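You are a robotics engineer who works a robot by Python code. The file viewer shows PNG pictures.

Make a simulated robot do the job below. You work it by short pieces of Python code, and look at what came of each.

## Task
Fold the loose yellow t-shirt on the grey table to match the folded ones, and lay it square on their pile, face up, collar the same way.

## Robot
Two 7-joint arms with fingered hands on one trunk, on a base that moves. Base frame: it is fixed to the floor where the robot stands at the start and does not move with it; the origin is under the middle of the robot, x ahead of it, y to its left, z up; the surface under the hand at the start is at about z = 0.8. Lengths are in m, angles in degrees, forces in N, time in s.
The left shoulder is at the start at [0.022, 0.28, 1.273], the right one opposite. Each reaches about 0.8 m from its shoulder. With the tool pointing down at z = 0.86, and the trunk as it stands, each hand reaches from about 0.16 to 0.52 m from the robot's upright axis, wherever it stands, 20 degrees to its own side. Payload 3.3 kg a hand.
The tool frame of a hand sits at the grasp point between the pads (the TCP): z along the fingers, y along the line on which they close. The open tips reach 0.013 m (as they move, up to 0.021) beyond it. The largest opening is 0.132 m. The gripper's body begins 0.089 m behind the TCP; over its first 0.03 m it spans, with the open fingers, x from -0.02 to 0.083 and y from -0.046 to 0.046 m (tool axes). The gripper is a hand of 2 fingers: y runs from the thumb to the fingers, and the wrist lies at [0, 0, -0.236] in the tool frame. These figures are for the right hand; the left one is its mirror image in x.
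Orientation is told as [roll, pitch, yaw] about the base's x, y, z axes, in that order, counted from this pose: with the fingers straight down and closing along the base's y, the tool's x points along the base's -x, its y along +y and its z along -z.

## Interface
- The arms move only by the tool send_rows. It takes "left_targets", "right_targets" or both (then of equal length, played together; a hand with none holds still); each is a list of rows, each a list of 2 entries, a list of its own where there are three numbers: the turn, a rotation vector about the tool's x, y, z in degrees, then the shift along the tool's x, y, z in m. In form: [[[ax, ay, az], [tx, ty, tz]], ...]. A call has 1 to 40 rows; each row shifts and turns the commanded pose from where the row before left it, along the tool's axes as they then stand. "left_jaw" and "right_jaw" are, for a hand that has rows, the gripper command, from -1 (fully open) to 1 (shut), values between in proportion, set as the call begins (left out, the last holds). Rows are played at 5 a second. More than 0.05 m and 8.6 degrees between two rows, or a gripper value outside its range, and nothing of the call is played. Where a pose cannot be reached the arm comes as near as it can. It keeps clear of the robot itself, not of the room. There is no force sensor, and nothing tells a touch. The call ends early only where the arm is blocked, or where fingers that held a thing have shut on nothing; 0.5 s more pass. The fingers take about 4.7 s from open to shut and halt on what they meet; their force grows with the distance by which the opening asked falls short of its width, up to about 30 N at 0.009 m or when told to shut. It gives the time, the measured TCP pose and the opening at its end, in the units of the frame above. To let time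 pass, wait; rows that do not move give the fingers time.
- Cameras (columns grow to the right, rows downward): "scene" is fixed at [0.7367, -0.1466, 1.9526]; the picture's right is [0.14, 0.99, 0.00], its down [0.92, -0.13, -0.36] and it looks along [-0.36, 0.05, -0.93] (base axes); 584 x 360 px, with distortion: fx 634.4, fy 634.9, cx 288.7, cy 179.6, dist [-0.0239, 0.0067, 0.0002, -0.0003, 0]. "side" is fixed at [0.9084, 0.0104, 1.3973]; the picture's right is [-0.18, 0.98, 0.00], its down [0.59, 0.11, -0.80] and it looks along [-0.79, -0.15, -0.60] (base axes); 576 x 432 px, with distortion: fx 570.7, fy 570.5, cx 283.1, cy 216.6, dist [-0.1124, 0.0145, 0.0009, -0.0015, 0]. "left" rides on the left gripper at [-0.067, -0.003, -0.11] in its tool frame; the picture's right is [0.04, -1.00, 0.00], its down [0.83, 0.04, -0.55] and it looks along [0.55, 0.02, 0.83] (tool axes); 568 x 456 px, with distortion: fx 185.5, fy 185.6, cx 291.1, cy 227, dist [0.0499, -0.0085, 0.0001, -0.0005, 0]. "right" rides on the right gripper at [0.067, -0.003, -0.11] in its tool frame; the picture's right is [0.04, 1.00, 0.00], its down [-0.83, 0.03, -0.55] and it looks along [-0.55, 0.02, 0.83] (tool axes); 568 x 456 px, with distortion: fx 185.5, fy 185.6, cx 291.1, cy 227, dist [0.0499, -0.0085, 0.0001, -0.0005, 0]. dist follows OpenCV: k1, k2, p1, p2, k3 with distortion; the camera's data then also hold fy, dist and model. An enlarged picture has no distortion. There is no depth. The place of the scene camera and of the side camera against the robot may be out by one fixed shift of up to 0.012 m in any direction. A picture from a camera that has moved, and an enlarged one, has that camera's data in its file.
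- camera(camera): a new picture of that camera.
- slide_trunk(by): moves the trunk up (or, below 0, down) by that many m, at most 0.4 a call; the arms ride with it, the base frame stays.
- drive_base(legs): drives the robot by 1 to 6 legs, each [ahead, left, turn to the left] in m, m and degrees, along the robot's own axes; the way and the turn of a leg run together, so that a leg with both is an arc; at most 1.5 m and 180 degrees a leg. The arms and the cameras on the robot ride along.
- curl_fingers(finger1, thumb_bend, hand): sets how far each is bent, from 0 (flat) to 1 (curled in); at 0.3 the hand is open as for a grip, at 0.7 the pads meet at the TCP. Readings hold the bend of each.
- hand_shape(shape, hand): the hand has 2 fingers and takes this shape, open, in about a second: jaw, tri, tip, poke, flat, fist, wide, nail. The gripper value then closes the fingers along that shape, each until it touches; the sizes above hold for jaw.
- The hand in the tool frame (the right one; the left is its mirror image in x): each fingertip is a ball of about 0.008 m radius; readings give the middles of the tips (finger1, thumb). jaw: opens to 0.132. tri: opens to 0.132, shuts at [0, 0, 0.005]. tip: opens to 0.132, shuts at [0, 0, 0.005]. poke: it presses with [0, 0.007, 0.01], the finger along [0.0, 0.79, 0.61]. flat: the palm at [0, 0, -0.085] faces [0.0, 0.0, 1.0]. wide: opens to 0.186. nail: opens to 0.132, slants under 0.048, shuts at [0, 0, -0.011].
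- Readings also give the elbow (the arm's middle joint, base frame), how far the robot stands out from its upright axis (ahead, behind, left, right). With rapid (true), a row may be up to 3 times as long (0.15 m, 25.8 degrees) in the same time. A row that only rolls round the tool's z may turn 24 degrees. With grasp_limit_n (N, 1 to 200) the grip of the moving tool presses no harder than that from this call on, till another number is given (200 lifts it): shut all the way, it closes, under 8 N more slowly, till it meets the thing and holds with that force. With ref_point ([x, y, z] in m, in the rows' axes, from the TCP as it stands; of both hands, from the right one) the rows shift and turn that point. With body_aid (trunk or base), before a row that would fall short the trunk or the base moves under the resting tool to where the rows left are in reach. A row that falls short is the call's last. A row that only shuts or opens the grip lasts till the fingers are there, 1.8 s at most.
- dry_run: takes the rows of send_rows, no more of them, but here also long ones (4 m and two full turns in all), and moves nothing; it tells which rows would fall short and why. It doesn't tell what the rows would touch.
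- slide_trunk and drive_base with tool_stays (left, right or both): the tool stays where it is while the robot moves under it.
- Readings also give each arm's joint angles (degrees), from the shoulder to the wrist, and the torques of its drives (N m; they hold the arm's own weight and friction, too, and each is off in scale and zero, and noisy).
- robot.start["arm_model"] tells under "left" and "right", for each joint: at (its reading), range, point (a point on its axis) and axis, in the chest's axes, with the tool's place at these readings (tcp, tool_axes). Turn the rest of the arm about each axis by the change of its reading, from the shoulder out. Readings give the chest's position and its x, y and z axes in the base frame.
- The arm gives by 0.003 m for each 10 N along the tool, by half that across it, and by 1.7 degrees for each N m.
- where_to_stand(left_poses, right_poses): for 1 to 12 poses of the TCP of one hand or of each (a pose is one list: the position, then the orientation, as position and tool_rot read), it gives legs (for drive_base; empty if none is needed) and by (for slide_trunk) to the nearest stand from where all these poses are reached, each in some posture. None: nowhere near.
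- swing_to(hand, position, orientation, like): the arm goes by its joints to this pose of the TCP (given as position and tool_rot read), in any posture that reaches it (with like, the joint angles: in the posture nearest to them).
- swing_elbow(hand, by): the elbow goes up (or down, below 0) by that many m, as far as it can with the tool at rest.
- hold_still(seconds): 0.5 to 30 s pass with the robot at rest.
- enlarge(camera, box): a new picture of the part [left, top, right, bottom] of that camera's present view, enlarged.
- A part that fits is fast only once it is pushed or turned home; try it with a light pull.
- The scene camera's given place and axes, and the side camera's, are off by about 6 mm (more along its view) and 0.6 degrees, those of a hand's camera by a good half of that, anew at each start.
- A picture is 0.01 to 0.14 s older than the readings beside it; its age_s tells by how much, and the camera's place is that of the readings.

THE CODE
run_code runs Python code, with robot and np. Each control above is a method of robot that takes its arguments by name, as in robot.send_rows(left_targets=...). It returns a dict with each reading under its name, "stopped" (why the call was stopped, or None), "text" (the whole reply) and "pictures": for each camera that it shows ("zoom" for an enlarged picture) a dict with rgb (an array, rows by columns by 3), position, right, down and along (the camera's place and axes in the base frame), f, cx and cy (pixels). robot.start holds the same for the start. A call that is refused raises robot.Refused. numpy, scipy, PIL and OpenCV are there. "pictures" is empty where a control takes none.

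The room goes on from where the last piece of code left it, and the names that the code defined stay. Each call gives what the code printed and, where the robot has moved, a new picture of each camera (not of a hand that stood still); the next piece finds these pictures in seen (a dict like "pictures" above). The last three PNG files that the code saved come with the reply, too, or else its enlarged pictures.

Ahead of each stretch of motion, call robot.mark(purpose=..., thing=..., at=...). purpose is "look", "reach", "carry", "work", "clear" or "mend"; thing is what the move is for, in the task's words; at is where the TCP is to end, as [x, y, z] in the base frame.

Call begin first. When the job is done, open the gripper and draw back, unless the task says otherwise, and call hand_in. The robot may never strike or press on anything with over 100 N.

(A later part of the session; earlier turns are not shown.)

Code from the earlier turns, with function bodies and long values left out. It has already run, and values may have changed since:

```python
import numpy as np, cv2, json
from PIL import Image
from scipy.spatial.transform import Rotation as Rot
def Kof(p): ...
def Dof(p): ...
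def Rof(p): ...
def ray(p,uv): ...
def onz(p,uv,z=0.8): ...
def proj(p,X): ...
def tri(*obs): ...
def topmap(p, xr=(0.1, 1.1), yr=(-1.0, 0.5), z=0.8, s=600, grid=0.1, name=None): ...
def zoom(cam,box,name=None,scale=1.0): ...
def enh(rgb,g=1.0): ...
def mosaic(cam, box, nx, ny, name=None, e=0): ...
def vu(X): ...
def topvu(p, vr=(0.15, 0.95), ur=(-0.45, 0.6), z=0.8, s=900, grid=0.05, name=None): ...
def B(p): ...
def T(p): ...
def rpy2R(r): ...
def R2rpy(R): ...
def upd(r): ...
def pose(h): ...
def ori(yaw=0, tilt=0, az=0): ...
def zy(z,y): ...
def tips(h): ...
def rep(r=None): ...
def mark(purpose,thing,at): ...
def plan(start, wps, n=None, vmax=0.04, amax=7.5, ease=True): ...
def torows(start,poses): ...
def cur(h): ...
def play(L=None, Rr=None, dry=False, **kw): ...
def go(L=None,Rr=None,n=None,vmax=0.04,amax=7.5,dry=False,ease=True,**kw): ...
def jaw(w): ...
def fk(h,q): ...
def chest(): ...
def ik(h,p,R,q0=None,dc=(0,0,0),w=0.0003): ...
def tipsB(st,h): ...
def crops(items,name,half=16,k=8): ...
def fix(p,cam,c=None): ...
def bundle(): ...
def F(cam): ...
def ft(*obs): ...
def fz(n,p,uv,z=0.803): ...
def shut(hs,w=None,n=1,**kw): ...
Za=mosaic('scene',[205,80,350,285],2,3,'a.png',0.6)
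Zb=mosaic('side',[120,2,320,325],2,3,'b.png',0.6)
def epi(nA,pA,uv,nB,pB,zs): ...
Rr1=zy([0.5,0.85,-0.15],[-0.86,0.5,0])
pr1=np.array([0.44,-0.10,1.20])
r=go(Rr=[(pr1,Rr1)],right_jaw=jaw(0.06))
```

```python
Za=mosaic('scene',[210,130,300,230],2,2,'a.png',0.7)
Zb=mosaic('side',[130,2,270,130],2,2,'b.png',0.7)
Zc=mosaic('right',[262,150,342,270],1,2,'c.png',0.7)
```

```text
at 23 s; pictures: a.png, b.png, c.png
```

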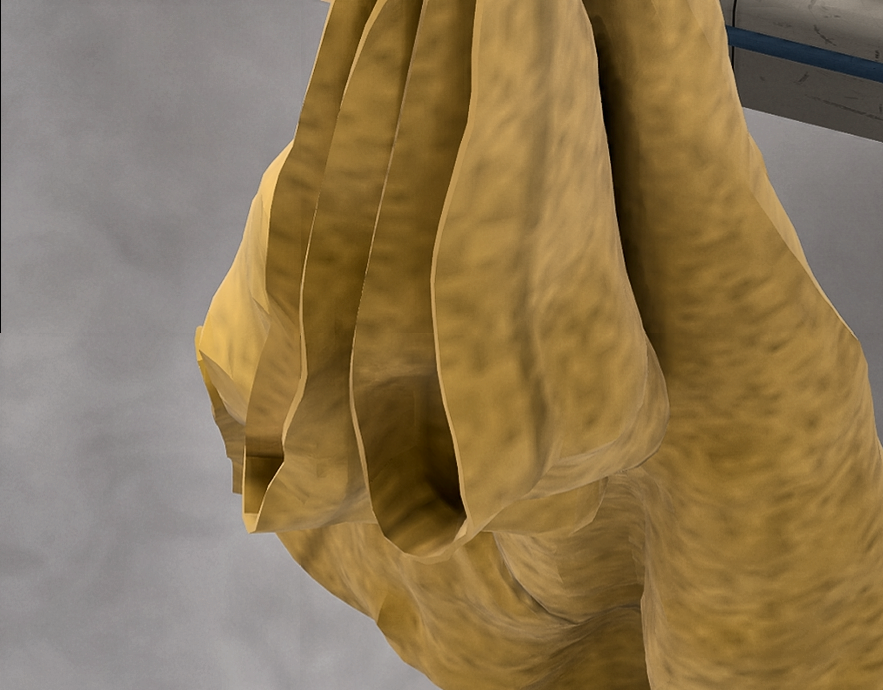

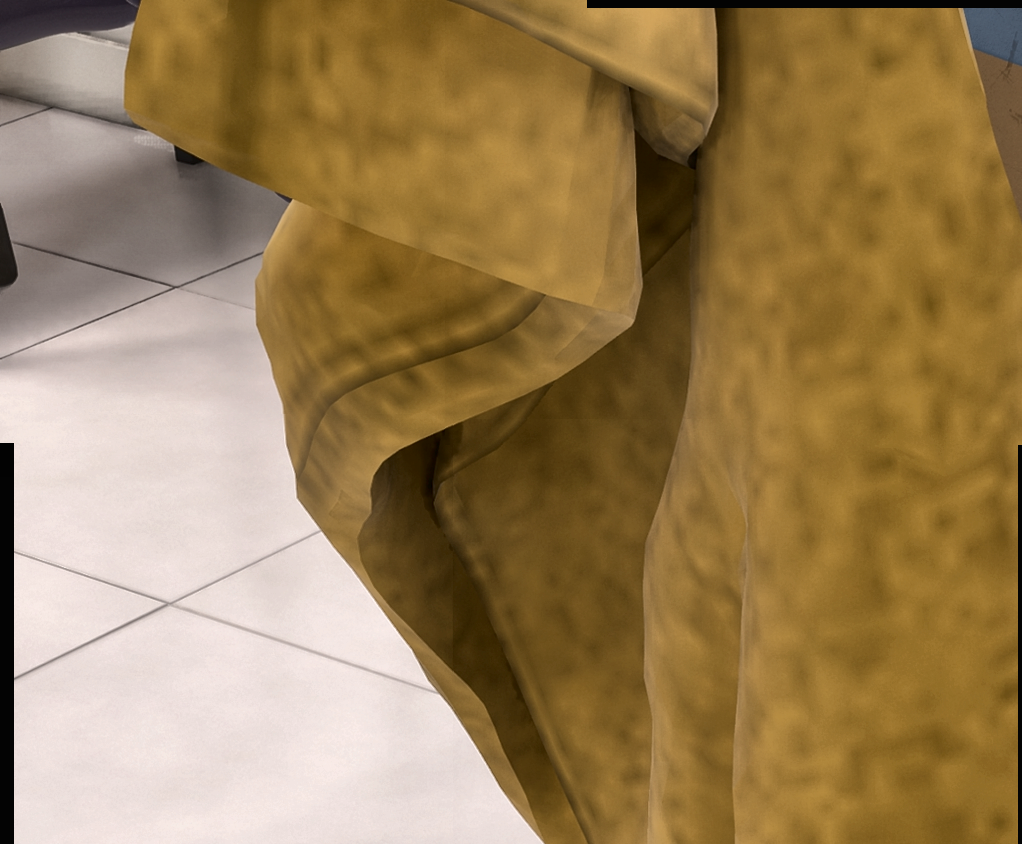

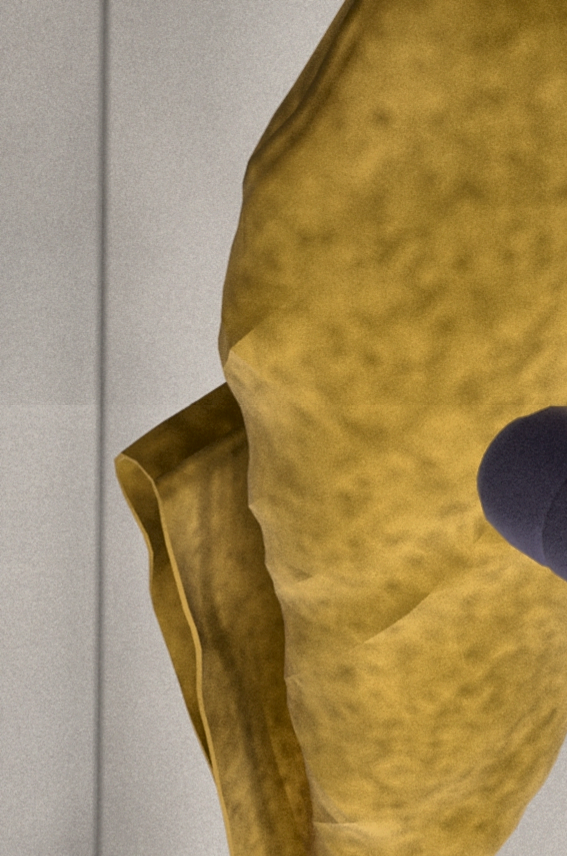

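```python
print('A',ft(('scene',Za,(252,531)),('side',Zb,(127,112)),('right',Zc,(118,458))))
print('A inner',ft(('scene',Za,(590,525)),('side',Zb,(632,320))))
print('B inner',ft(('scene',Za,(650,460)),('side',Zb,(712,125))))
print('outer pleat',ft(('side',Zb,(258,290)),('right',Zc,(225,360))))
print('outer pleat2',ft(('side',Zb,(298,497)),('right',Zc,(247,175))))
print('edge up',ft(('scene',Za,(303,330)),('right',Zc,(150,560))))
epi('scene',Za,(303,330),'right',Zc,[1.34,1.32,1.3,1.28])
epi('scene',Za,(425,560),'side',Zb,[1.32,1.3,1.28,1.26])
```

```text
A (array([0.5279, 0.0168, 1.2555]), [0.0003, 0.0016, 0.0017])
A inner (array([0.5019, 0.0711, 1.2311]), [0.0022, 0.0022])
B inner (array([0.4957, 0.0807, 1.2559]), [0.0024, 0.0024])
outer pleat (array([ 0.485 , -0.0116,  1.2159]), [0.0022, 0.0022])
outer pleat2 (array([ 0.4861, -0.0064,  1.185 ]), [0.0018, 0.0018])
edge up (array([0.5065, 0.0155, 1.2778]), [0.0084, 0.0084])
  z 1.34 [0.5202 0.0308 1.34  ] [163. 749.]
  z 1.32 [0.5132 0.0269 1.32  ] [180. 699.]
  z 1.3 [0.5062 0.023  1.3   ] [200. 643.]
  z 1.28 [0.4992 0.0191 1.28  ] [221. 582.]
  z 1.32 [0.5444 0.0565 1.32  ] [ 199. -397.]
  z 1.3 [0.5384 0.0536 1.3   ] [ 243. -212.]
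  z 1.28 [0.5324 0.0506 1.28  ] [284. -43.]
  z 1.26 [0.5264 0.0476 1.26  ] [322. 112.]
at 23 s; pictures: none, as the robot has not moved
```

```python
Rz=lambda a: Rot.from_euler('z',a,degrees=True).as_matrix()
pl,Rl=cur('left'); pl2=np.array([0.44,0.06,1.42]); Rl2=Rz(-35)@Rl
g=pl2+Rz(-35)@(np.array([0.5134,0.0379,1.263])-pose('left')[0])
Rr2=zy(Rz(-35)@np.array([-0.43,0.9,0.0]),Rz(-35)@np.array([-0.837,-0.5,-0.15]))
print(g,ik('left',pl2,Rl2),ik('right',g,Rr2))
mark('reach','hem corner of the hanging t-shirt',g)
r=go(L=[(pl2,Rl2)],Rr=[(g-Rr2[:,2]*0.075,Rr2)],amax=4,right_jaw=jaw(0.04)); rep(r)
```

```text
[0.47267879 0.00879576 1.2615    ] (array([121.,  34., -76.,  77., -51.,  46.,   2.]), 0.0, 0.0, array([0.24, 0.42, 1.41])) (array([ 100.,   37., -109.,   96.,   16.,   21.,   -3.]), 0.0, 0.0, array([ 0.27, -0.43,  1.3 ]))
left rows 11 err [-0.0024  0.0014  0.0023] 0.2 w 0.0
right rows 11 err [-0.0015  0.      0.001 ] 0.3 w 0.0396
left vuz [0.4376 0.0614 1.4223] z [ 0.12 -0.92 -0.38] y [-0.99 -0.13 -0.  ] w 0.0 q [119.1, 34.6, -70.8, 77.7, -55.8, 43.6, 0.4] elb [0.24 0.43 1.4 ]
right vuz [ 0.4588 -0.0651  1.2625] z [ 0.16  0.99 -0.  ] y [-0.98  0.16 -0.15] w 0.0396 q [101.9, 50.5, -110.3, 102.9, 15.2, 28.6, -4.1] elb [ 0.23 -0.49  1.3 ]
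t 25.5 base [ 0.002  -0.0004] 0.1 chest [ 0.007 -0.     1.272] [0.52, 0.3, 0.5, 0.56]
at 26 s; pictures: scene, right, left, side
```

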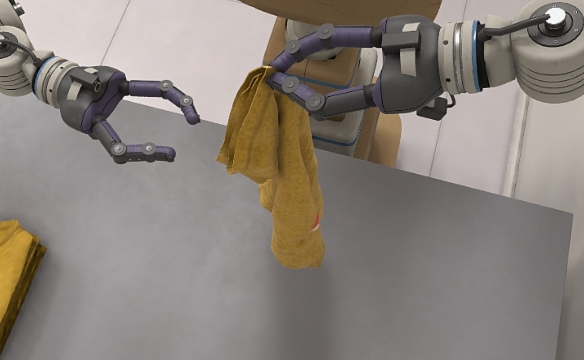

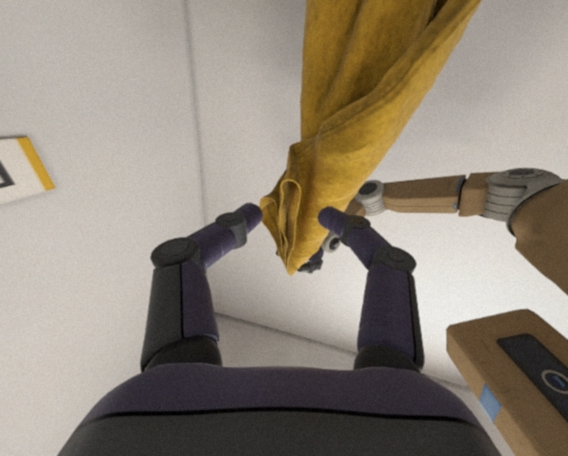

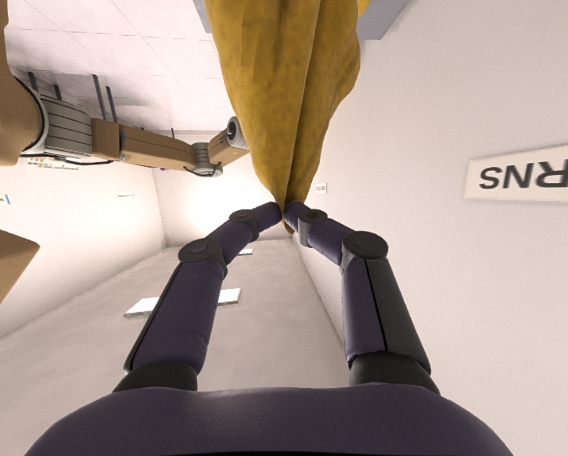

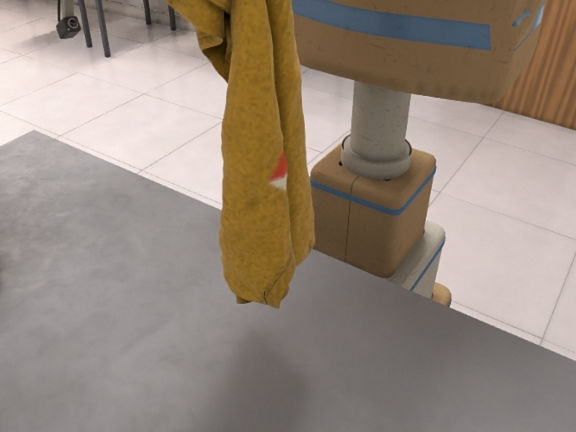

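```python
Za=mosaic('scene',[130,70,290,230],2,2,'a.png',0.5)
Zb=mosaic('side',[90,2,290,140],2,1,'b.png',0.5)
Zc=mosaic('right',[200,120,380,290],1,1,'c.png',0.5)
```

```text
at 26 s; pictures: a.png, b.png, c.png
```

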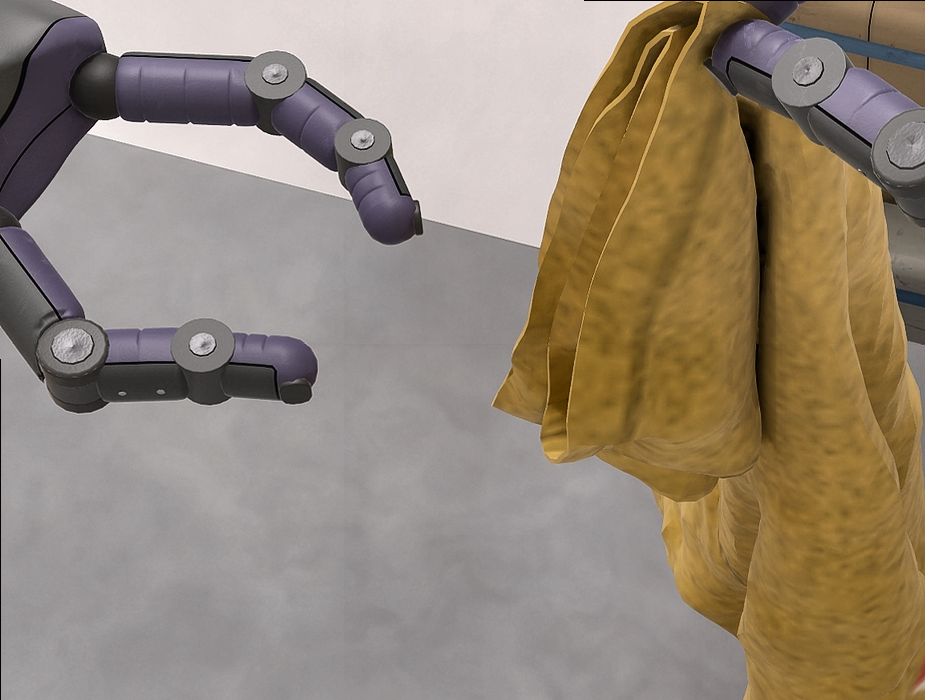

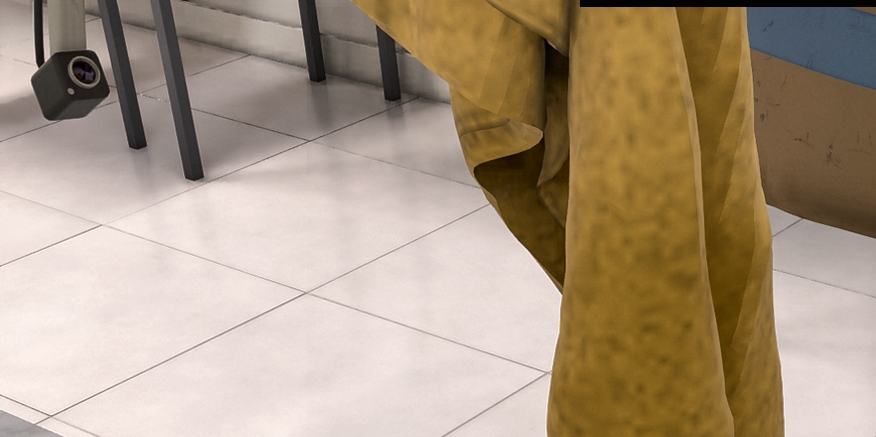

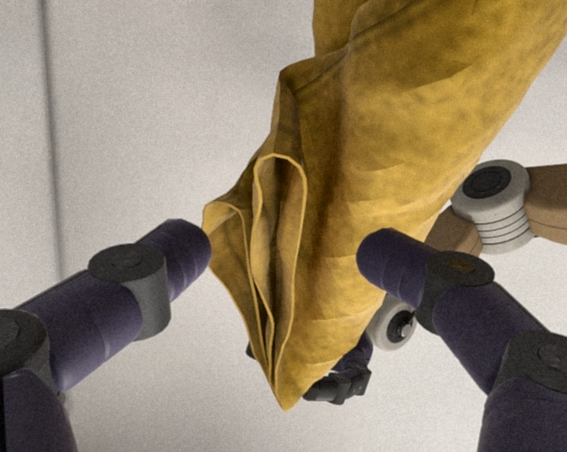

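```python
print('A',ft(('scene',Za,(494,404)),('right',Zc,(268,155))))
print('B',ft(('scene',Za,(552,461)),('right',Zc,(212,202))))
print('Ainner',ft(('scene',Za,(700,500)),('side',Zb,(535,140)),('right',Zc,(283,72))))
print(g, cur('right')[0], tips('right'))
```

```text
A (array([ 0.4757, -0.0114,  1.2535]), [0.0012, 0.0012])
B (array([0.5001, 0.0166, 1.29  ]), [0.0013, 0.0013])
Ainner (array([0.4813, 0.0522, 1.2324]), [0.004, 0.0079, 0.0056])
[0.47267879 0.00879576 1.2615    ] [ 0.46034855 -0.06518373  1.2615    ] [array([ 0.43232786, -0.05528229,  1.25865483]), array([ 0.48735599, -0.06439288,  1.266377  ])]
at 26 s; pictures: none, as the robot has not moved
```

```python
g=np.array([0.475,0.008,1.260])
r=go(Rr=[(g,Rr2)],vmax=0.02)
r=shut(['right'],n=1); rep(r)
Za=mosaic('scene',[150,90,310,210],1,1,'a.png',0.5)
Zc=mosaic('right',[200,120,380,290],1,1,'c.png',0.5)
```

```text
right rows 6 err [-0.0009  0.0008  0.0013] 0.3 w 0.0396
right rows 1 err [-0.0019 -0.0003  0.0006] 0.2 w 0.0
left vuz [0.4375 0.0619 1.4217] z [ 0.12 -0.92 -0.38] y [-0.99 -0.13 -0.  ] w 0.0 q [119.1, 34.7, -70.7, 77.9, -55.8, 43.5, 0.5] elb [0.24 0.43 1.4 ]
right vuz [0.4731 0.0077 1.2606] z [ 0.16  0.99 -0.  ] y [-0.98  0.16 -0.15] w 0.0 q [100.3, 38.0, -108.8, 97.9, 15.9, 20.8, -2.9] elb [ 0.27 -0.44  1.3 ]
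t 30.8 base [ 0.002  -0.0004] 0.1 chest [0.007 0.    1.272] [0.52, 0.3, 0.5, 0.51]
at 31 s; pictures: scene, right, side, a.png, c.png
```

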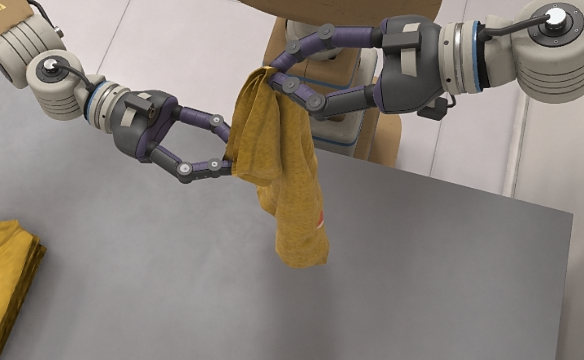

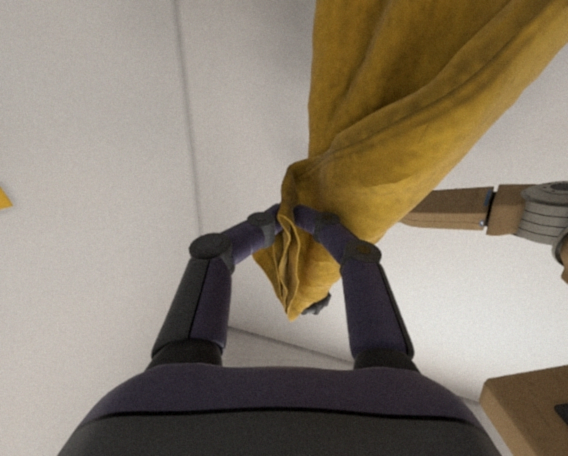

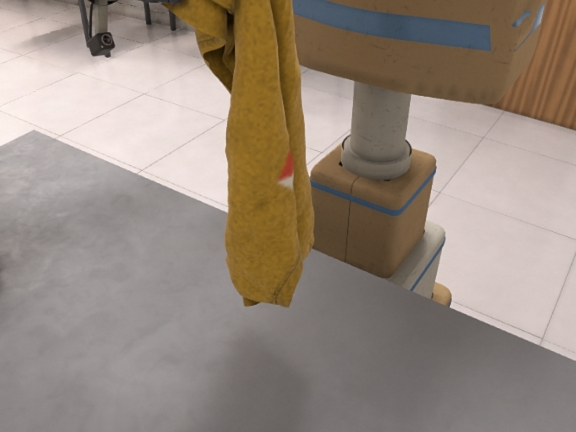

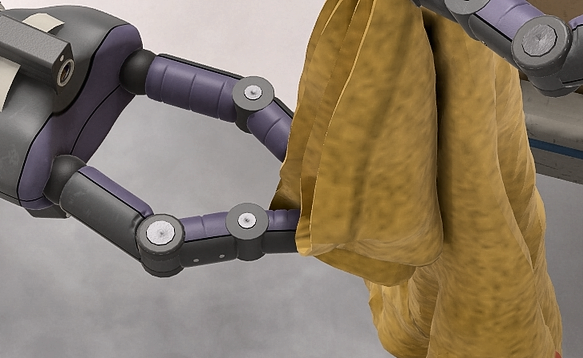

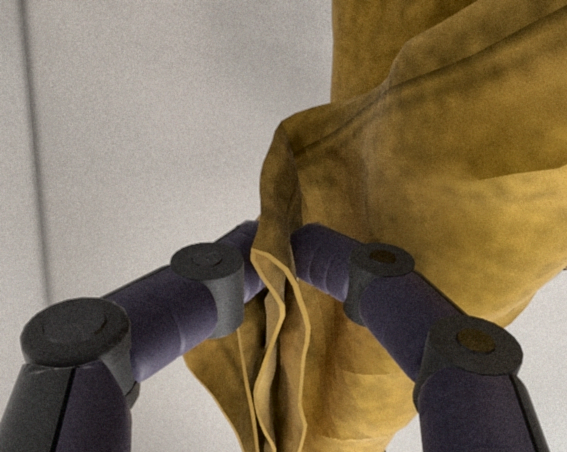

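```python
pr3=np.array([0.44,-0.02,1.39]); Rr3=ori(90,50,60)
pl3=np.array([0.44,0.13,1.36]); Rl3=cur('left')[1]
print(ik('right',pr3,Rr3),ik('left',pl3,Rl3),Rr3.round(2))
mark('work','loose yellow t-shirt: spread its hem',pr3)
r=go(L=[([0.44,0.11,1.40],Rl3),(pl3,Rl3)],Rr=[([0.46,-0.012,1.31],ori(88,68,72)),(pr3,Rr3)],vmax=0.025,amax=5); rep(r)
```

```text
(array([ 153.,   23., -118.,   89.,  -27.,   38.,   14.]), 0.0, 0.0, array([ 0.17, -0.37,  1.51])) (array([112.,  47., -72.,  85., -55.,  47.,  -7.]), 0.0, 0.0, array([0.22, 0.48, 1.36])) [[ 0.15 -0.91  0.38]
 [-0.73  0.15  0.66]
 [-0.66 -0.38 -0.64]]
left rows 12 err [-0.0025  0.001   0.001 ] 0.1 w 0.0
right rows 12 err [-0.0017  0.0001  0.0008] 0.3 w 0.0
left vuz [0.4375 0.131  1.361 ] z [ 0.12 -0.92 -0.38] y [-0.99 -0.13  0.  ] w 0.0 q [111.8, 47.3, -70.9, 86.4, -55.7, 46.2, -6.2] elb [0.22 0.48 1.36]
right vuz [ 0.4383 -0.0199  1.3908] z [ 0.38  0.66 -0.65] y [-0.91  0.15 -0.38] w 0.0 q [150.9, 23.4, -111.9, 89.2, -33.4, 37.6, 11.5] elb [ 0.17 -0.37  1.51]
t 34.5 base [ 0.002  -0.0003] 0.1 chest [7.000e-03 1.000e-03 1.271e+00] [0.49, 0.3, 0.55, 0.44]
at 35 s; pictures: scene, right, left, side
```

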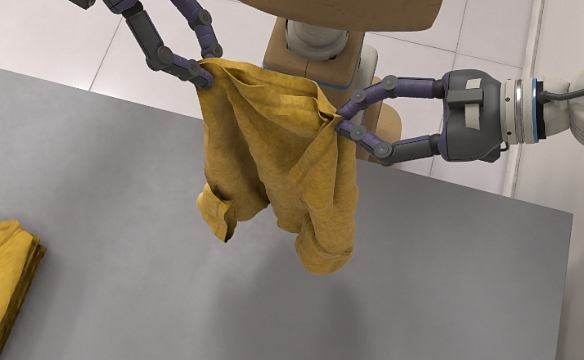

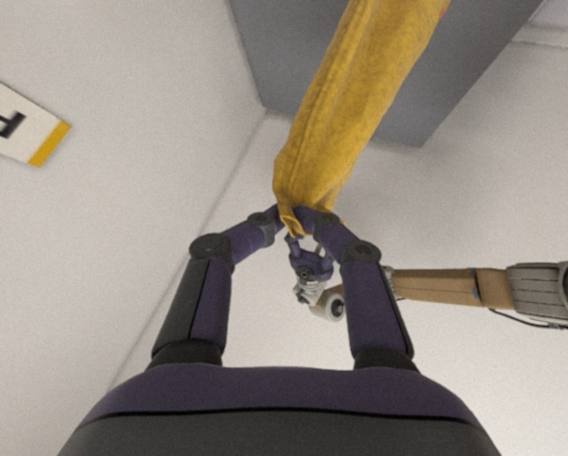

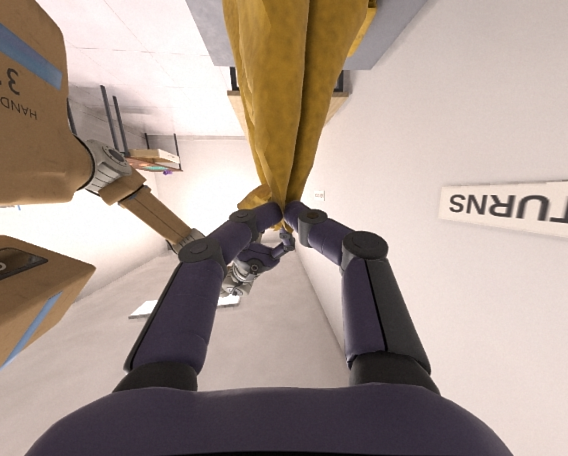

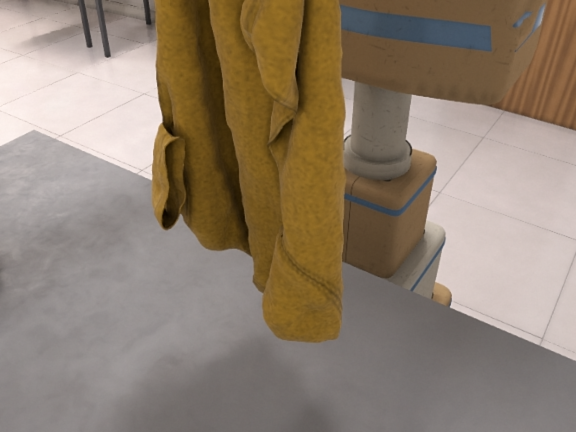

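```python
pl4=np.array([0.42,0.17,1.16]); Rl4=zy([0.3,-0.9,-0.25],[-0.95,-0.3,0])
print(ik('left',pl4,Rl4))
mark('reach','other hem corner of the t-shirt',pl4)
path=[cur('left')]*4+plan(cur('left'),[([0.435,0.175,1.33],Rl3),(pl4,Rl4)],vmax=0.03)
r=play(L=path,left_jaw=jaw(0.045)); rep(r)
```

```text
(array([ 78.,  71., -81., 115., -18.,  26., -13.]), 0.0, 0.0, array([0.14, 0.55, 1.25]))
left rows 14 err [-0.0027  0.0013  0.0015] 0.3 w 0.0458
left vuz [0.4173 0.1713 1.1615] z [ 0.3  -0.92 -0.25] y [-0.95 -0.31 -0.  ] w 0.0458 q [72.5, 72.0, -73.5, 116.4, -20.9, 25.9, -13.8] elb [0.13 0.55 1.24]
right vuz [ 0.4383 -0.02    1.3904] z [ 0.38  0.66 -0.65] y [-0.91  0.15 -0.38] w 0.0 q [151.7, 23.3, -113.7, 89.4, -31.5, 38.0, 12.4] elb [ 0.17 -0.37  1.51]
t 38.6 base [ 0.002  -0.0004] 0.1 chest [0.006 0.002 1.271] [0.47, 0.3, 0.62, 0.44]
at 39 s; pictures: scene, left, side
```

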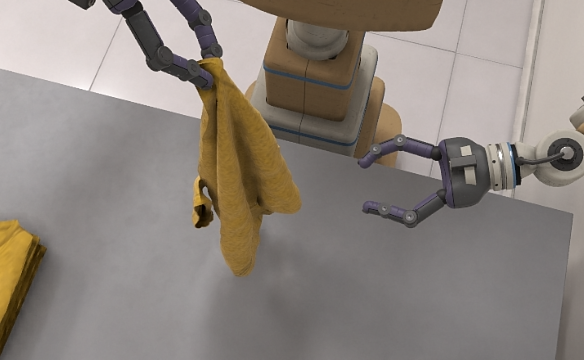

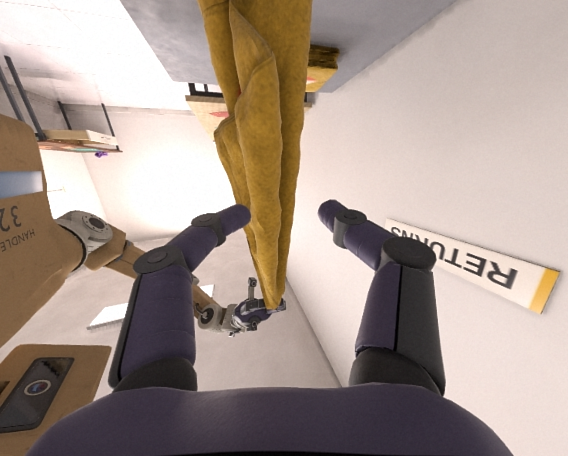

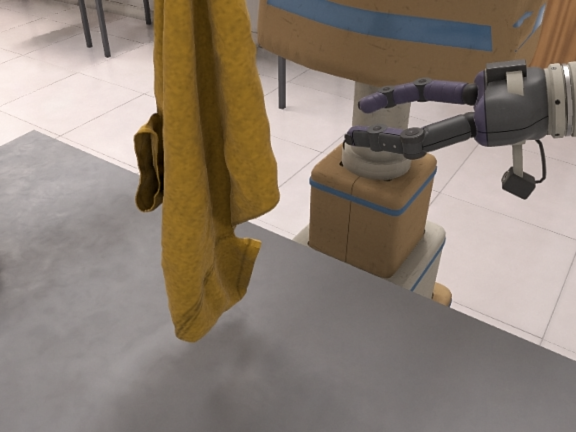

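```python
Za=mosaic('scene',[185,50,315,285],1,3,'a.png',0.6)
Zb=mosaic('side',[125,60,300,350],2,3,'b.png',0.6)
Zc=mosaic('left',[195,2,325,200],2,3,'c.png',0.6)
```

```text
at 41 s; pictures: a.png, b.png, c.png
```

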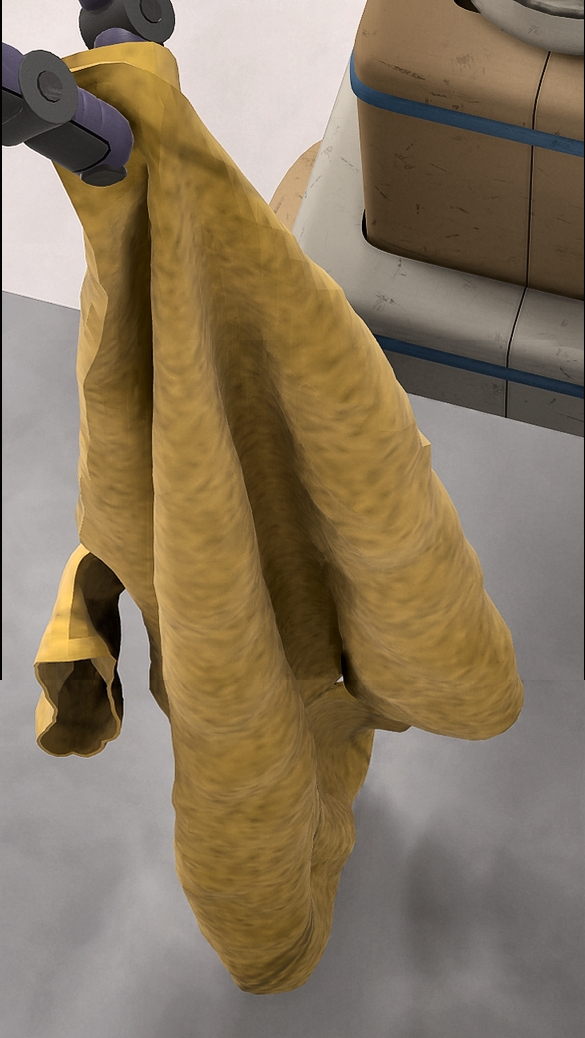

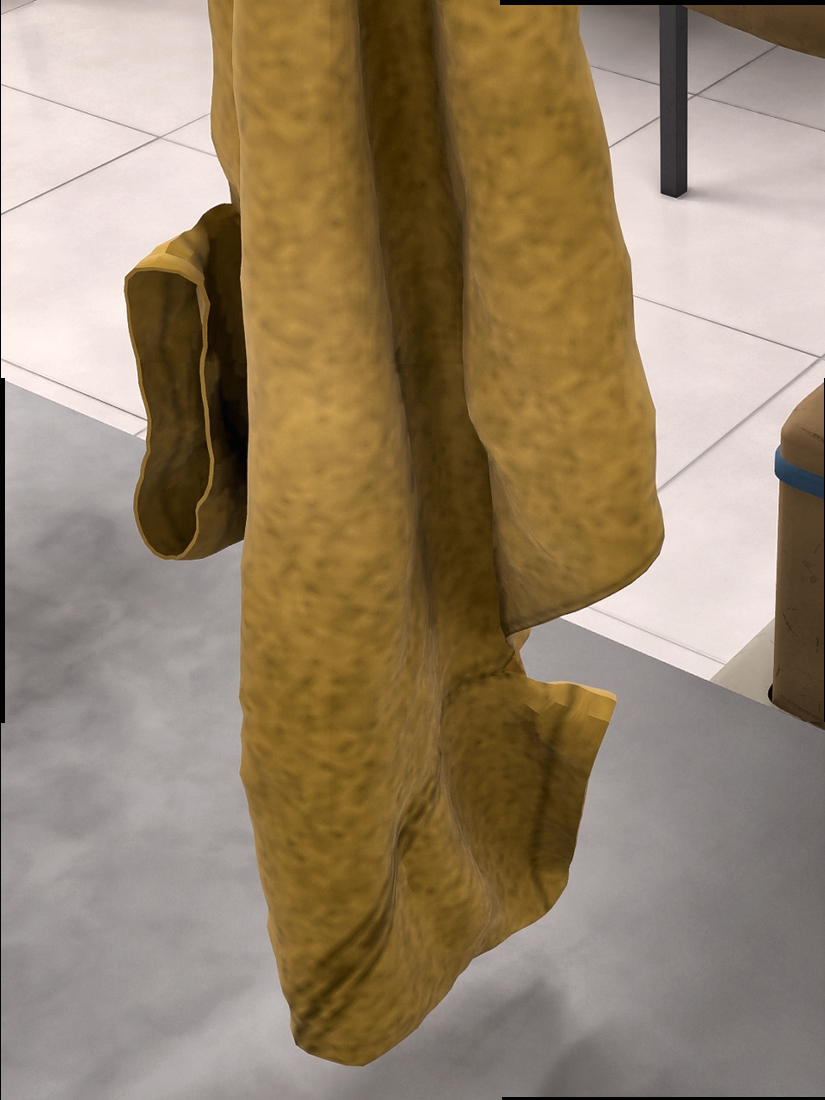

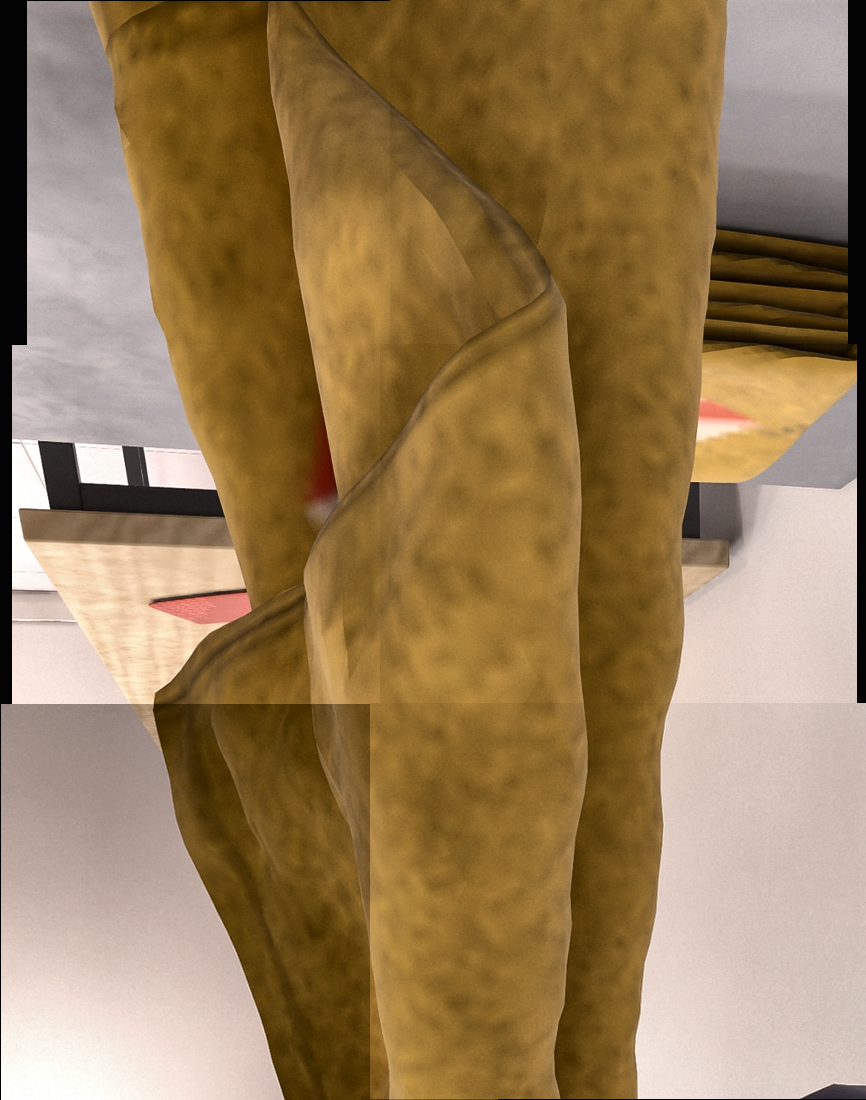

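```python
print('B?',ft(('scene',Za,(428,443)),('left',Zc,(155,697))))
print('low pleat',ft(('scene',Za,(500,730)),('side',Zb,(640,575)),('left',Zc,(550,285))))
def epid(nA,pA,uv,others,ds):
    q=fix(pA,nA); d=ray(q,uv)
    for t in ds:
        X=q['position']+d*t; print('  d',t,vu(X),'to grip %.3f'%np.linalg.norm(T(X)-pose('right')[0]),[proj(fix(p,n),X)[0].round(0) for n,p in others])
epid('left',Zc,(155,697),[('scene',Za),('side',Zb)],[0.22,0.25,0.28,0.31,0.34])
epid('left',Zc,(305,580),[('scene',Za),('side',Zb)],[0.19,0.22,0.25,0.28])
Zd2=mosaic('right',[270,2,480,240],2,2,'a.png',0.6)
```

```text
B? (array([0.3711, 0.0344, 1.0881]), [0.0, 0.0])
low pleat (array([0.4436, 0.0819, 1.0361]), [0.0026, 0.0025, 0.0011])
  d 0.22 [0.3729 0.0694 1.0934] to grip 0.317 [array([527., 467.]), array([736., 294.])]
  d 0.25 [0.3714 0.0398 1.0889] to grip 0.315 [array([443., 446.]), array([657., 279.])]
  d 0.28 [0.3698 0.0102 1.0845] to grip 0.315 [array([361., 426.]), array([582., 263.])]
  d 0.31 [ 0.3683 -0.0194  1.0801] to grip 0.318 [array([280., 406.]), array([510., 249.])]
  d 0.34 [ 0.3667 -0.0491  1.0756] to grip 0.324 [array([200., 386.]), array([442., 236.])]
  d 0.19 [0.3978 0.1022 1.0827] to grip 0.334 [array([601., 570.]), array([784., 395.])]
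  d 0.22 [0.4    0.0731 1.0759] to grip 0.330 [array([515., 561.]), array([695., 388.])]
  d 0.25 [0.4021 0.0439 1.0691] to grip 0.330 [array([430., 553.]), array([610., 382.])]
  d 0.28 [0.4043 0.0148 1.0622] to grip 0.332 [array([347., 544.]), array([529., 377.])]
at 41 s; pictures: a.png
```

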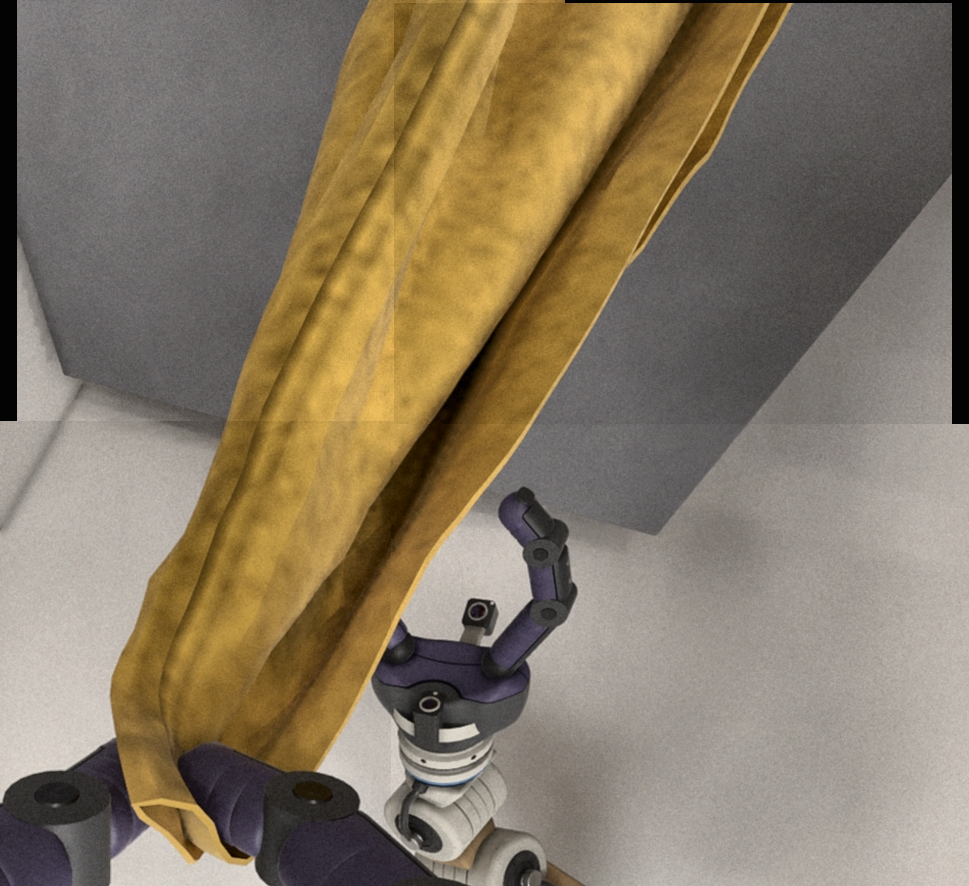

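```python
pr4=np.array([0.44,-0.06,1.39]); Rr4=Rz(-45)@cur('right')[1]
Bp=pr4+Rz(-45)@(np.array([0.371,0.034,1.088])-pose('right')[0])
def hz(az,dip): a,d=np.radians(az),np.radians(dip); return np.array([np.cos(a)*np.cos(d),np.sin(a)*np.cos(d),-np.sin(d)])
Rl5=zy(hz(-40,22),hz(-130,0)); gl=Bp+Rl5[:,2]*0.017+np.array([0,0,0.012])
print(Bp,ik('right',pr4,Rr4),ik('left',gl,Rl5),ik('left',gl-Rl5[:,2]*0.08,Rl5))
mark('reach','other hem corner of the t-shirt',gl)
r=go(L=[(gl-Rl5[:,2]*0.08,Rl5)],Rr=[(pr4,Rr4)],amax=4,left_jaw=jaw(0.04)); rep(r)
```

```text
[0.43056511 0.02577013 1.0876    ] (array([ 165.,   10., -115.,   97.,  -55.,   23.,   52.]), 0.0, 0.0, array([ 0.11, -0.3 ,  1.55])) (array([ 68.,  33., -80., 127., -24., -55.,   2.]), 0.0, 0.0, array([0.26, 0.42, 1.18])) (array([ 105.,   40., -119.,  141.,   -5.,  -53.,   17.]), 0.0165, 2.2, array([0.25, 0.45, 1.32]))
left rows 14 err [0.0051 0.0262 0.0102] 7.8 w 0.0398
right rows 14 err [-0.002   0.0065  0.0006] 7.5 w 0.0
left vuz [0.3909 0.0895 1.1334] z [ 0.63 -0.7  -0.35] y [-0.74 -0.67  0.01] w 0.0398 q [83.4, 58.4, -92.1, 144.3, -16.9, -38.3, 4.9] elb [0.19 0.51 1.25]
right vuz [ 0.438  -0.0535  1.3906] z [ 0.71  0.29 -0.64] y [-0.63  0.68 -0.38] w 0.0 q [158.0, 15.3, -103.3, 96.8, -62.1, 19.7, 41.9] elb [ 0.14 -0.33  1.54]
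t 44.0 base [ 0.002  -0.0004] 0.1 chest [6.000e-03 1.000e-03 1.272e+00] [0.46, 0.3, 0.58, 0.39]
at 44 s; pictures: scene, right, left, side
```

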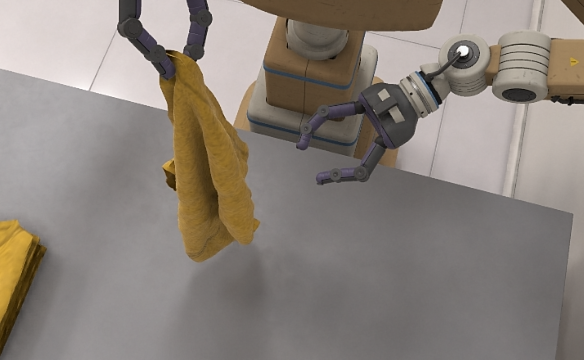

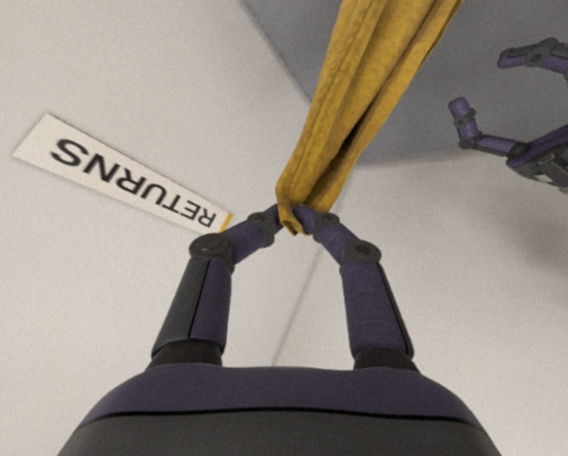

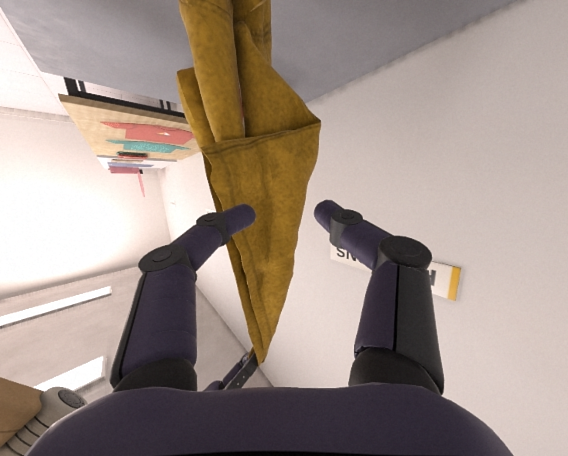

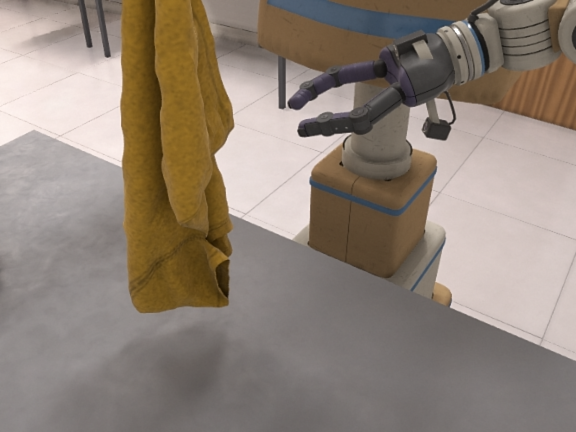

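```python
import time
time.sleep(2.5)
Za=mosaic('scene',[190,120,350,260],1,1,'a.png',0.5)
Zb=mosaic('side',[160,70,360,260],1,1,'b.png',0.5)
Zc=mosaic('left',[200,60,380,260],1,1,'c.png',0.5)
```

```text
at 46 s; pictures: a.png, b.png, c.png
```

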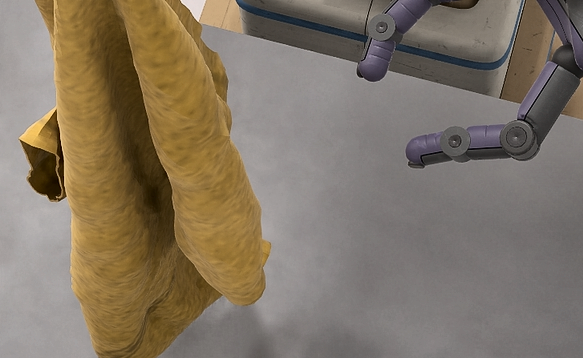

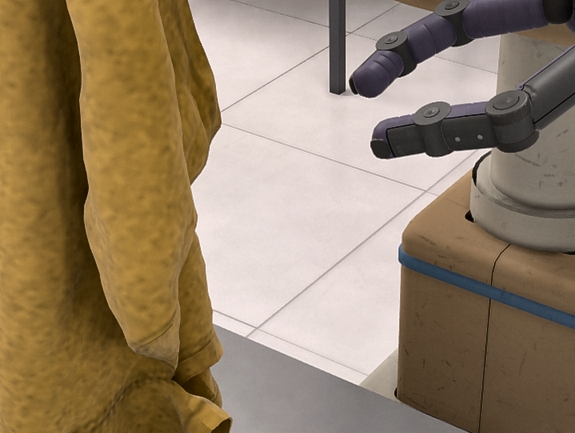

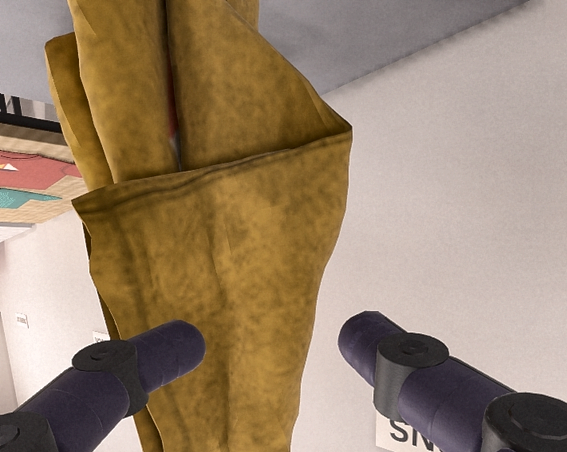

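```python
time.sleep(2.5)
Za=mosaic('scene',[180,110,290,260],1,2,'a.png',0.5)
Zb=mosaic('side',[140,60,280,260],1,2,'b.png',0.5)
Zc=mosaic('left',[170,60,350,260],1,1,'c.png',0.5)
```

```text
at 46 s; pictures: a.png, b.png, c.png
```

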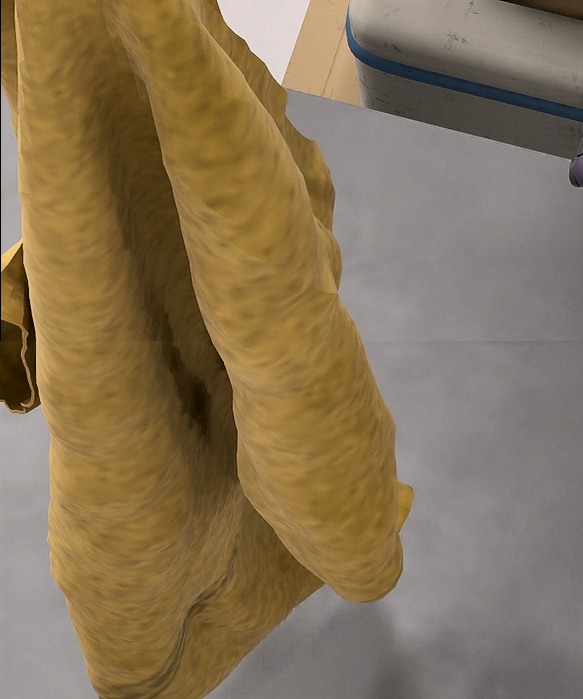

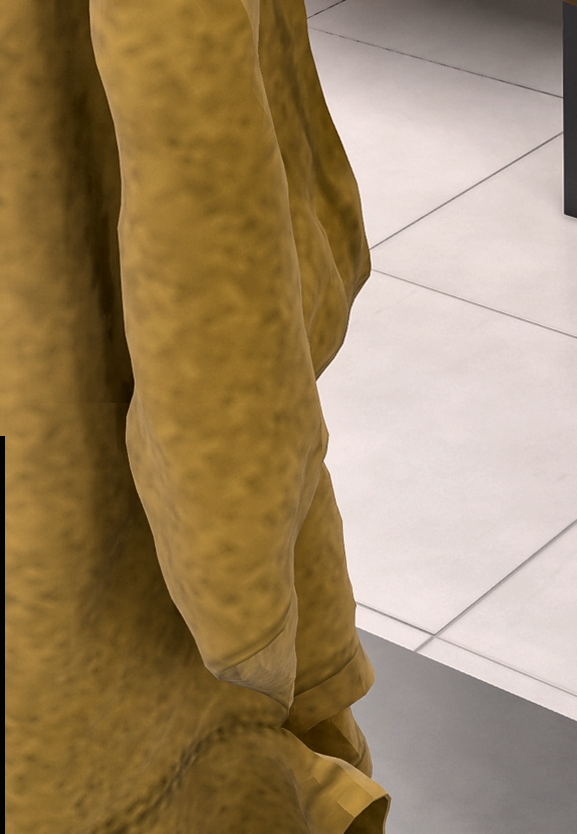

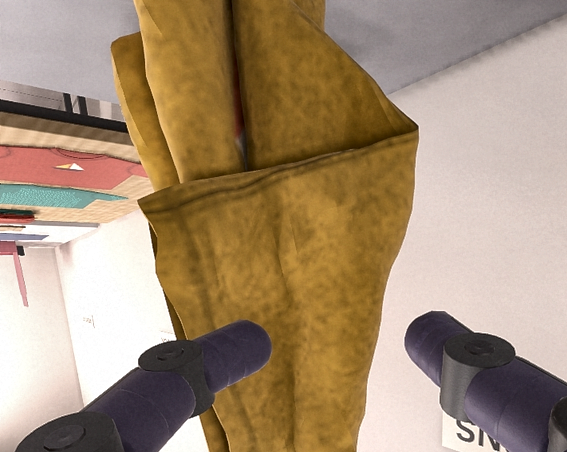

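```python
print('B',ft(('side',Zb,(370,268)),('left',Zc,(138,200))))
print('low',ft(('scene',Za,(365,600)),('side',Zb,(218,677)),('left',Zc,(417,127))))
epid('left',Zc,(138,200),[('scene',Za),('side',Zb)],[0.17,0.19,0.21,0.23,0.25])
epid('left',Zc,(245,173),[('scene',Za),('side',Zb)],[0.17,0.19,0.21,0.23,0.25])
epid('left',Zc,(158,280),[('scene',Za),('side',Zb)],[0.17,0.19,0.21,0.23,0.25])
```

```text
B (array([ 0.3727, -0.0284,  1.0778]), [0.0031, 0.0031])
low (array([0.5024, 0.0234, 1.0347]), [0.0022, 0.0023, 0.0013])
  d 0.17 [0.3592 0.0215 1.083 ] to grip 0.326 [array([474., 153.]), array([532., 290.])]
  d 0.19 [0.3648 0.0025 1.0799] to grip 0.324 [array([414., 158.]), array([469., 290.])]
  d 0.21 [ 0.3705 -0.0164  1.0769] to grip 0.323 [array([354., 163.]), array([407., 289.])]
  d 0.23 [ 0.3761 -0.0353  1.0739] to grip 0.323 [array([294., 167.]), array([346., 289.])]
  d 0.25 [ 0.3818 -0.0543  1.0708] to grip 0.325 [array([235., 172.]), array([286., 288.])]
  d 0.17 [0.3915 0.0369 1.0735] to grip 0.333 [array([492., 264.]), array([511., 380.])]
  d 0.19 [0.401  0.0198 1.0694] to grip 0.332 [array([434., 282.]), array([443., 389.])]
  d 0.21 [0.4104 0.0027 1.0652] to grip 0.331 [array([376., 299.]), array([375., 399.])]
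  d 0.23 [ 0.4199 -0.0145  1.0611] to grip 0.332 [array([318., 317.]), array([308., 408.])]
  d 0.25 [ 0.4293 -0.0316  1.0569] to grip 0.335 [array([260., 334.]), array([243., 417.])]
  d 0.17 [0.3625 0.0204 1.1094] to grip 0.300 [array([466., 127.]), array([521., 211.])]
  d 0.19 [0.3685 0.0014 1.1094] to grip 0.295 [array([403., 129.]), array([455., 201.])]
  d 0.21 [ 0.3746 -0.0177  1.1095] to grip 0.290 [array([340., 130.]), array([389., 192.])]
  d 0.23 [ 0.3806 -0.0368  1.1095] to grip 0.287 [array([277., 132.]), array([324., 183.])]
  d 0.25 [ 0.3867 -0.0558  1.1096] to grip 0.286 [array([214., 134.]), array([261., 174.])]
at 46 s; pictures: none, as the robot has not moved
```

```python
rel=np.array([0.373,-0.027,1.077])-pose('right')[0]; Rnow=cur('right')[1]
for th,pr in [(-60,[0.49,-0.13,1.39]),(-75,[0.49,-0.15,1.39]),(-75,[0.47,-0.13,1.39])]:
  for split in (1,0.6):
    Rr=Rz(th*split)@Rnow@Rot.from_euler('z',-th*(1-split),degrees=True).as_matrix()
    Bp=np.array(pr)+Rz(th)@rel; az=min(40+th,-30); Rl=zy(hz(az,18),hz(az-90,0)); gl=Bp+Rl[:,2]*0.017+[0,0,.012]
    print(th,split,Bp.round(3),'R',ik('right',pr,Rr),'\n   L',ik('left',gl,Rl),ik('left',gl-Rl[:,2]*0.06,Rl))
```

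```text
-60 1 [ 0.48  -0.06   1.076] R (array([ 159.,  -20., -134.,   63.,  -81.,   37.,   70.]), 0.0189, 9.1, array([ 0.14, -0.16,  1.51])) 
   L (array([  79.,   10., -101.,  105.,   -3.,  -65.,    5.]), 0.0, 0.0, array([0.3 , 0.31, 1.21])) (array([ 79.,  15., -98., 120., -10., -75.,   9.]), 0.0, 0.0, array([0.3 , 0.33, 1.21]))
-60 0.6 [ 0.48  -0.06   1.076] R (array([ 158.,  -10., -122.,   68.,  -81.,   26.,   80.]), 0.0, 0.0, array([ 0.15, -0.2 ,  1.53])) 
   L (array([  79.,   10., -101.,  105.,   -3.,  -65.,    5.]), 0.0, 0.0, array([0.3 , 0.31, 1.21])) (array([ 79.,  15., -98., 120., -10., -75.,   9.]), 0.0, 0.0, array([0.3 , 0.33, 1.21]))
-75 1 [ 0.499 -0.08   1.076] R (array([ 159.,  -20., -140.,   65.,  -81.,   40.,   78.]), 0.0321, 15.6, array([ 0.14, -0.16,  1.51])) 
   L (array([ 78.,   9., -98.,  98.,  -4., -55.,   1.]), 0.0, 0.0, array([0.3, 0.3, 1.2])) (array([ 79.,  16., -97., 115.,  -7., -64.,   4.]), 0.0, 0.0, array([0.3 , 0.34, 1.21]))
-75 0.6 [ 0.499 -0.08   1.076] R (array([ 158.,  -17., -132.,   62.,  -81.,   35.,   88.]), 0.0, 0.0, array([ 0.14, -0.17,  1.52])) 
   L (array([ 78.,   9., -98.,  98.,  -4., -55.,   1.]), 0.0, 0.0, array([0.3, 0.3, 1.2])) (array([ 79.,  16., -97., 115.,  -7., -64.,   4.]), 0.0, 0.0, array([0.3 , 0.34, 1.21]))
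-75 1 [ 0.479 -0.06   1.076] R (array([ 162.,  -20., -136.,   69.,  -81.,   41.,   82.]), 0.0344, 16.7, array([ 0.12, -0.16,  1.52])) 
   L (array([  78.,   13., -100.,  106.,   -1.,  -58.,    0.]), 0.0, 0.0, array([0.3 , 0.33, 1.2 ])) (array([  80.,   20., -100.,  122.,   -3.,  -67.,    2.]), 0.0, 0.0, array([0.3 , 0.36, 1.21]))
-75 0.6 [ 0.479 -0.06   1.076] R (array([ 161.,  -19., -132.,   64.,  -81.,   38.,   91.]), 0.0, 0.0, array([ 0.13, -0.16,  1.52])) 
   L (array([  78.,   13., -100.,  106.,   -1.,  -58.,    0.]), 0.0, 0.0, array([0.3 , 0.33, 1.2 ])) (array([  80.,   20., -100.,  122.,   -3.,  -67.,    2.]), 0.0, 0.0, array([0.3 , 0.36, 1.21]))
at 46 s; pictures: none, as the robot has not moved
```

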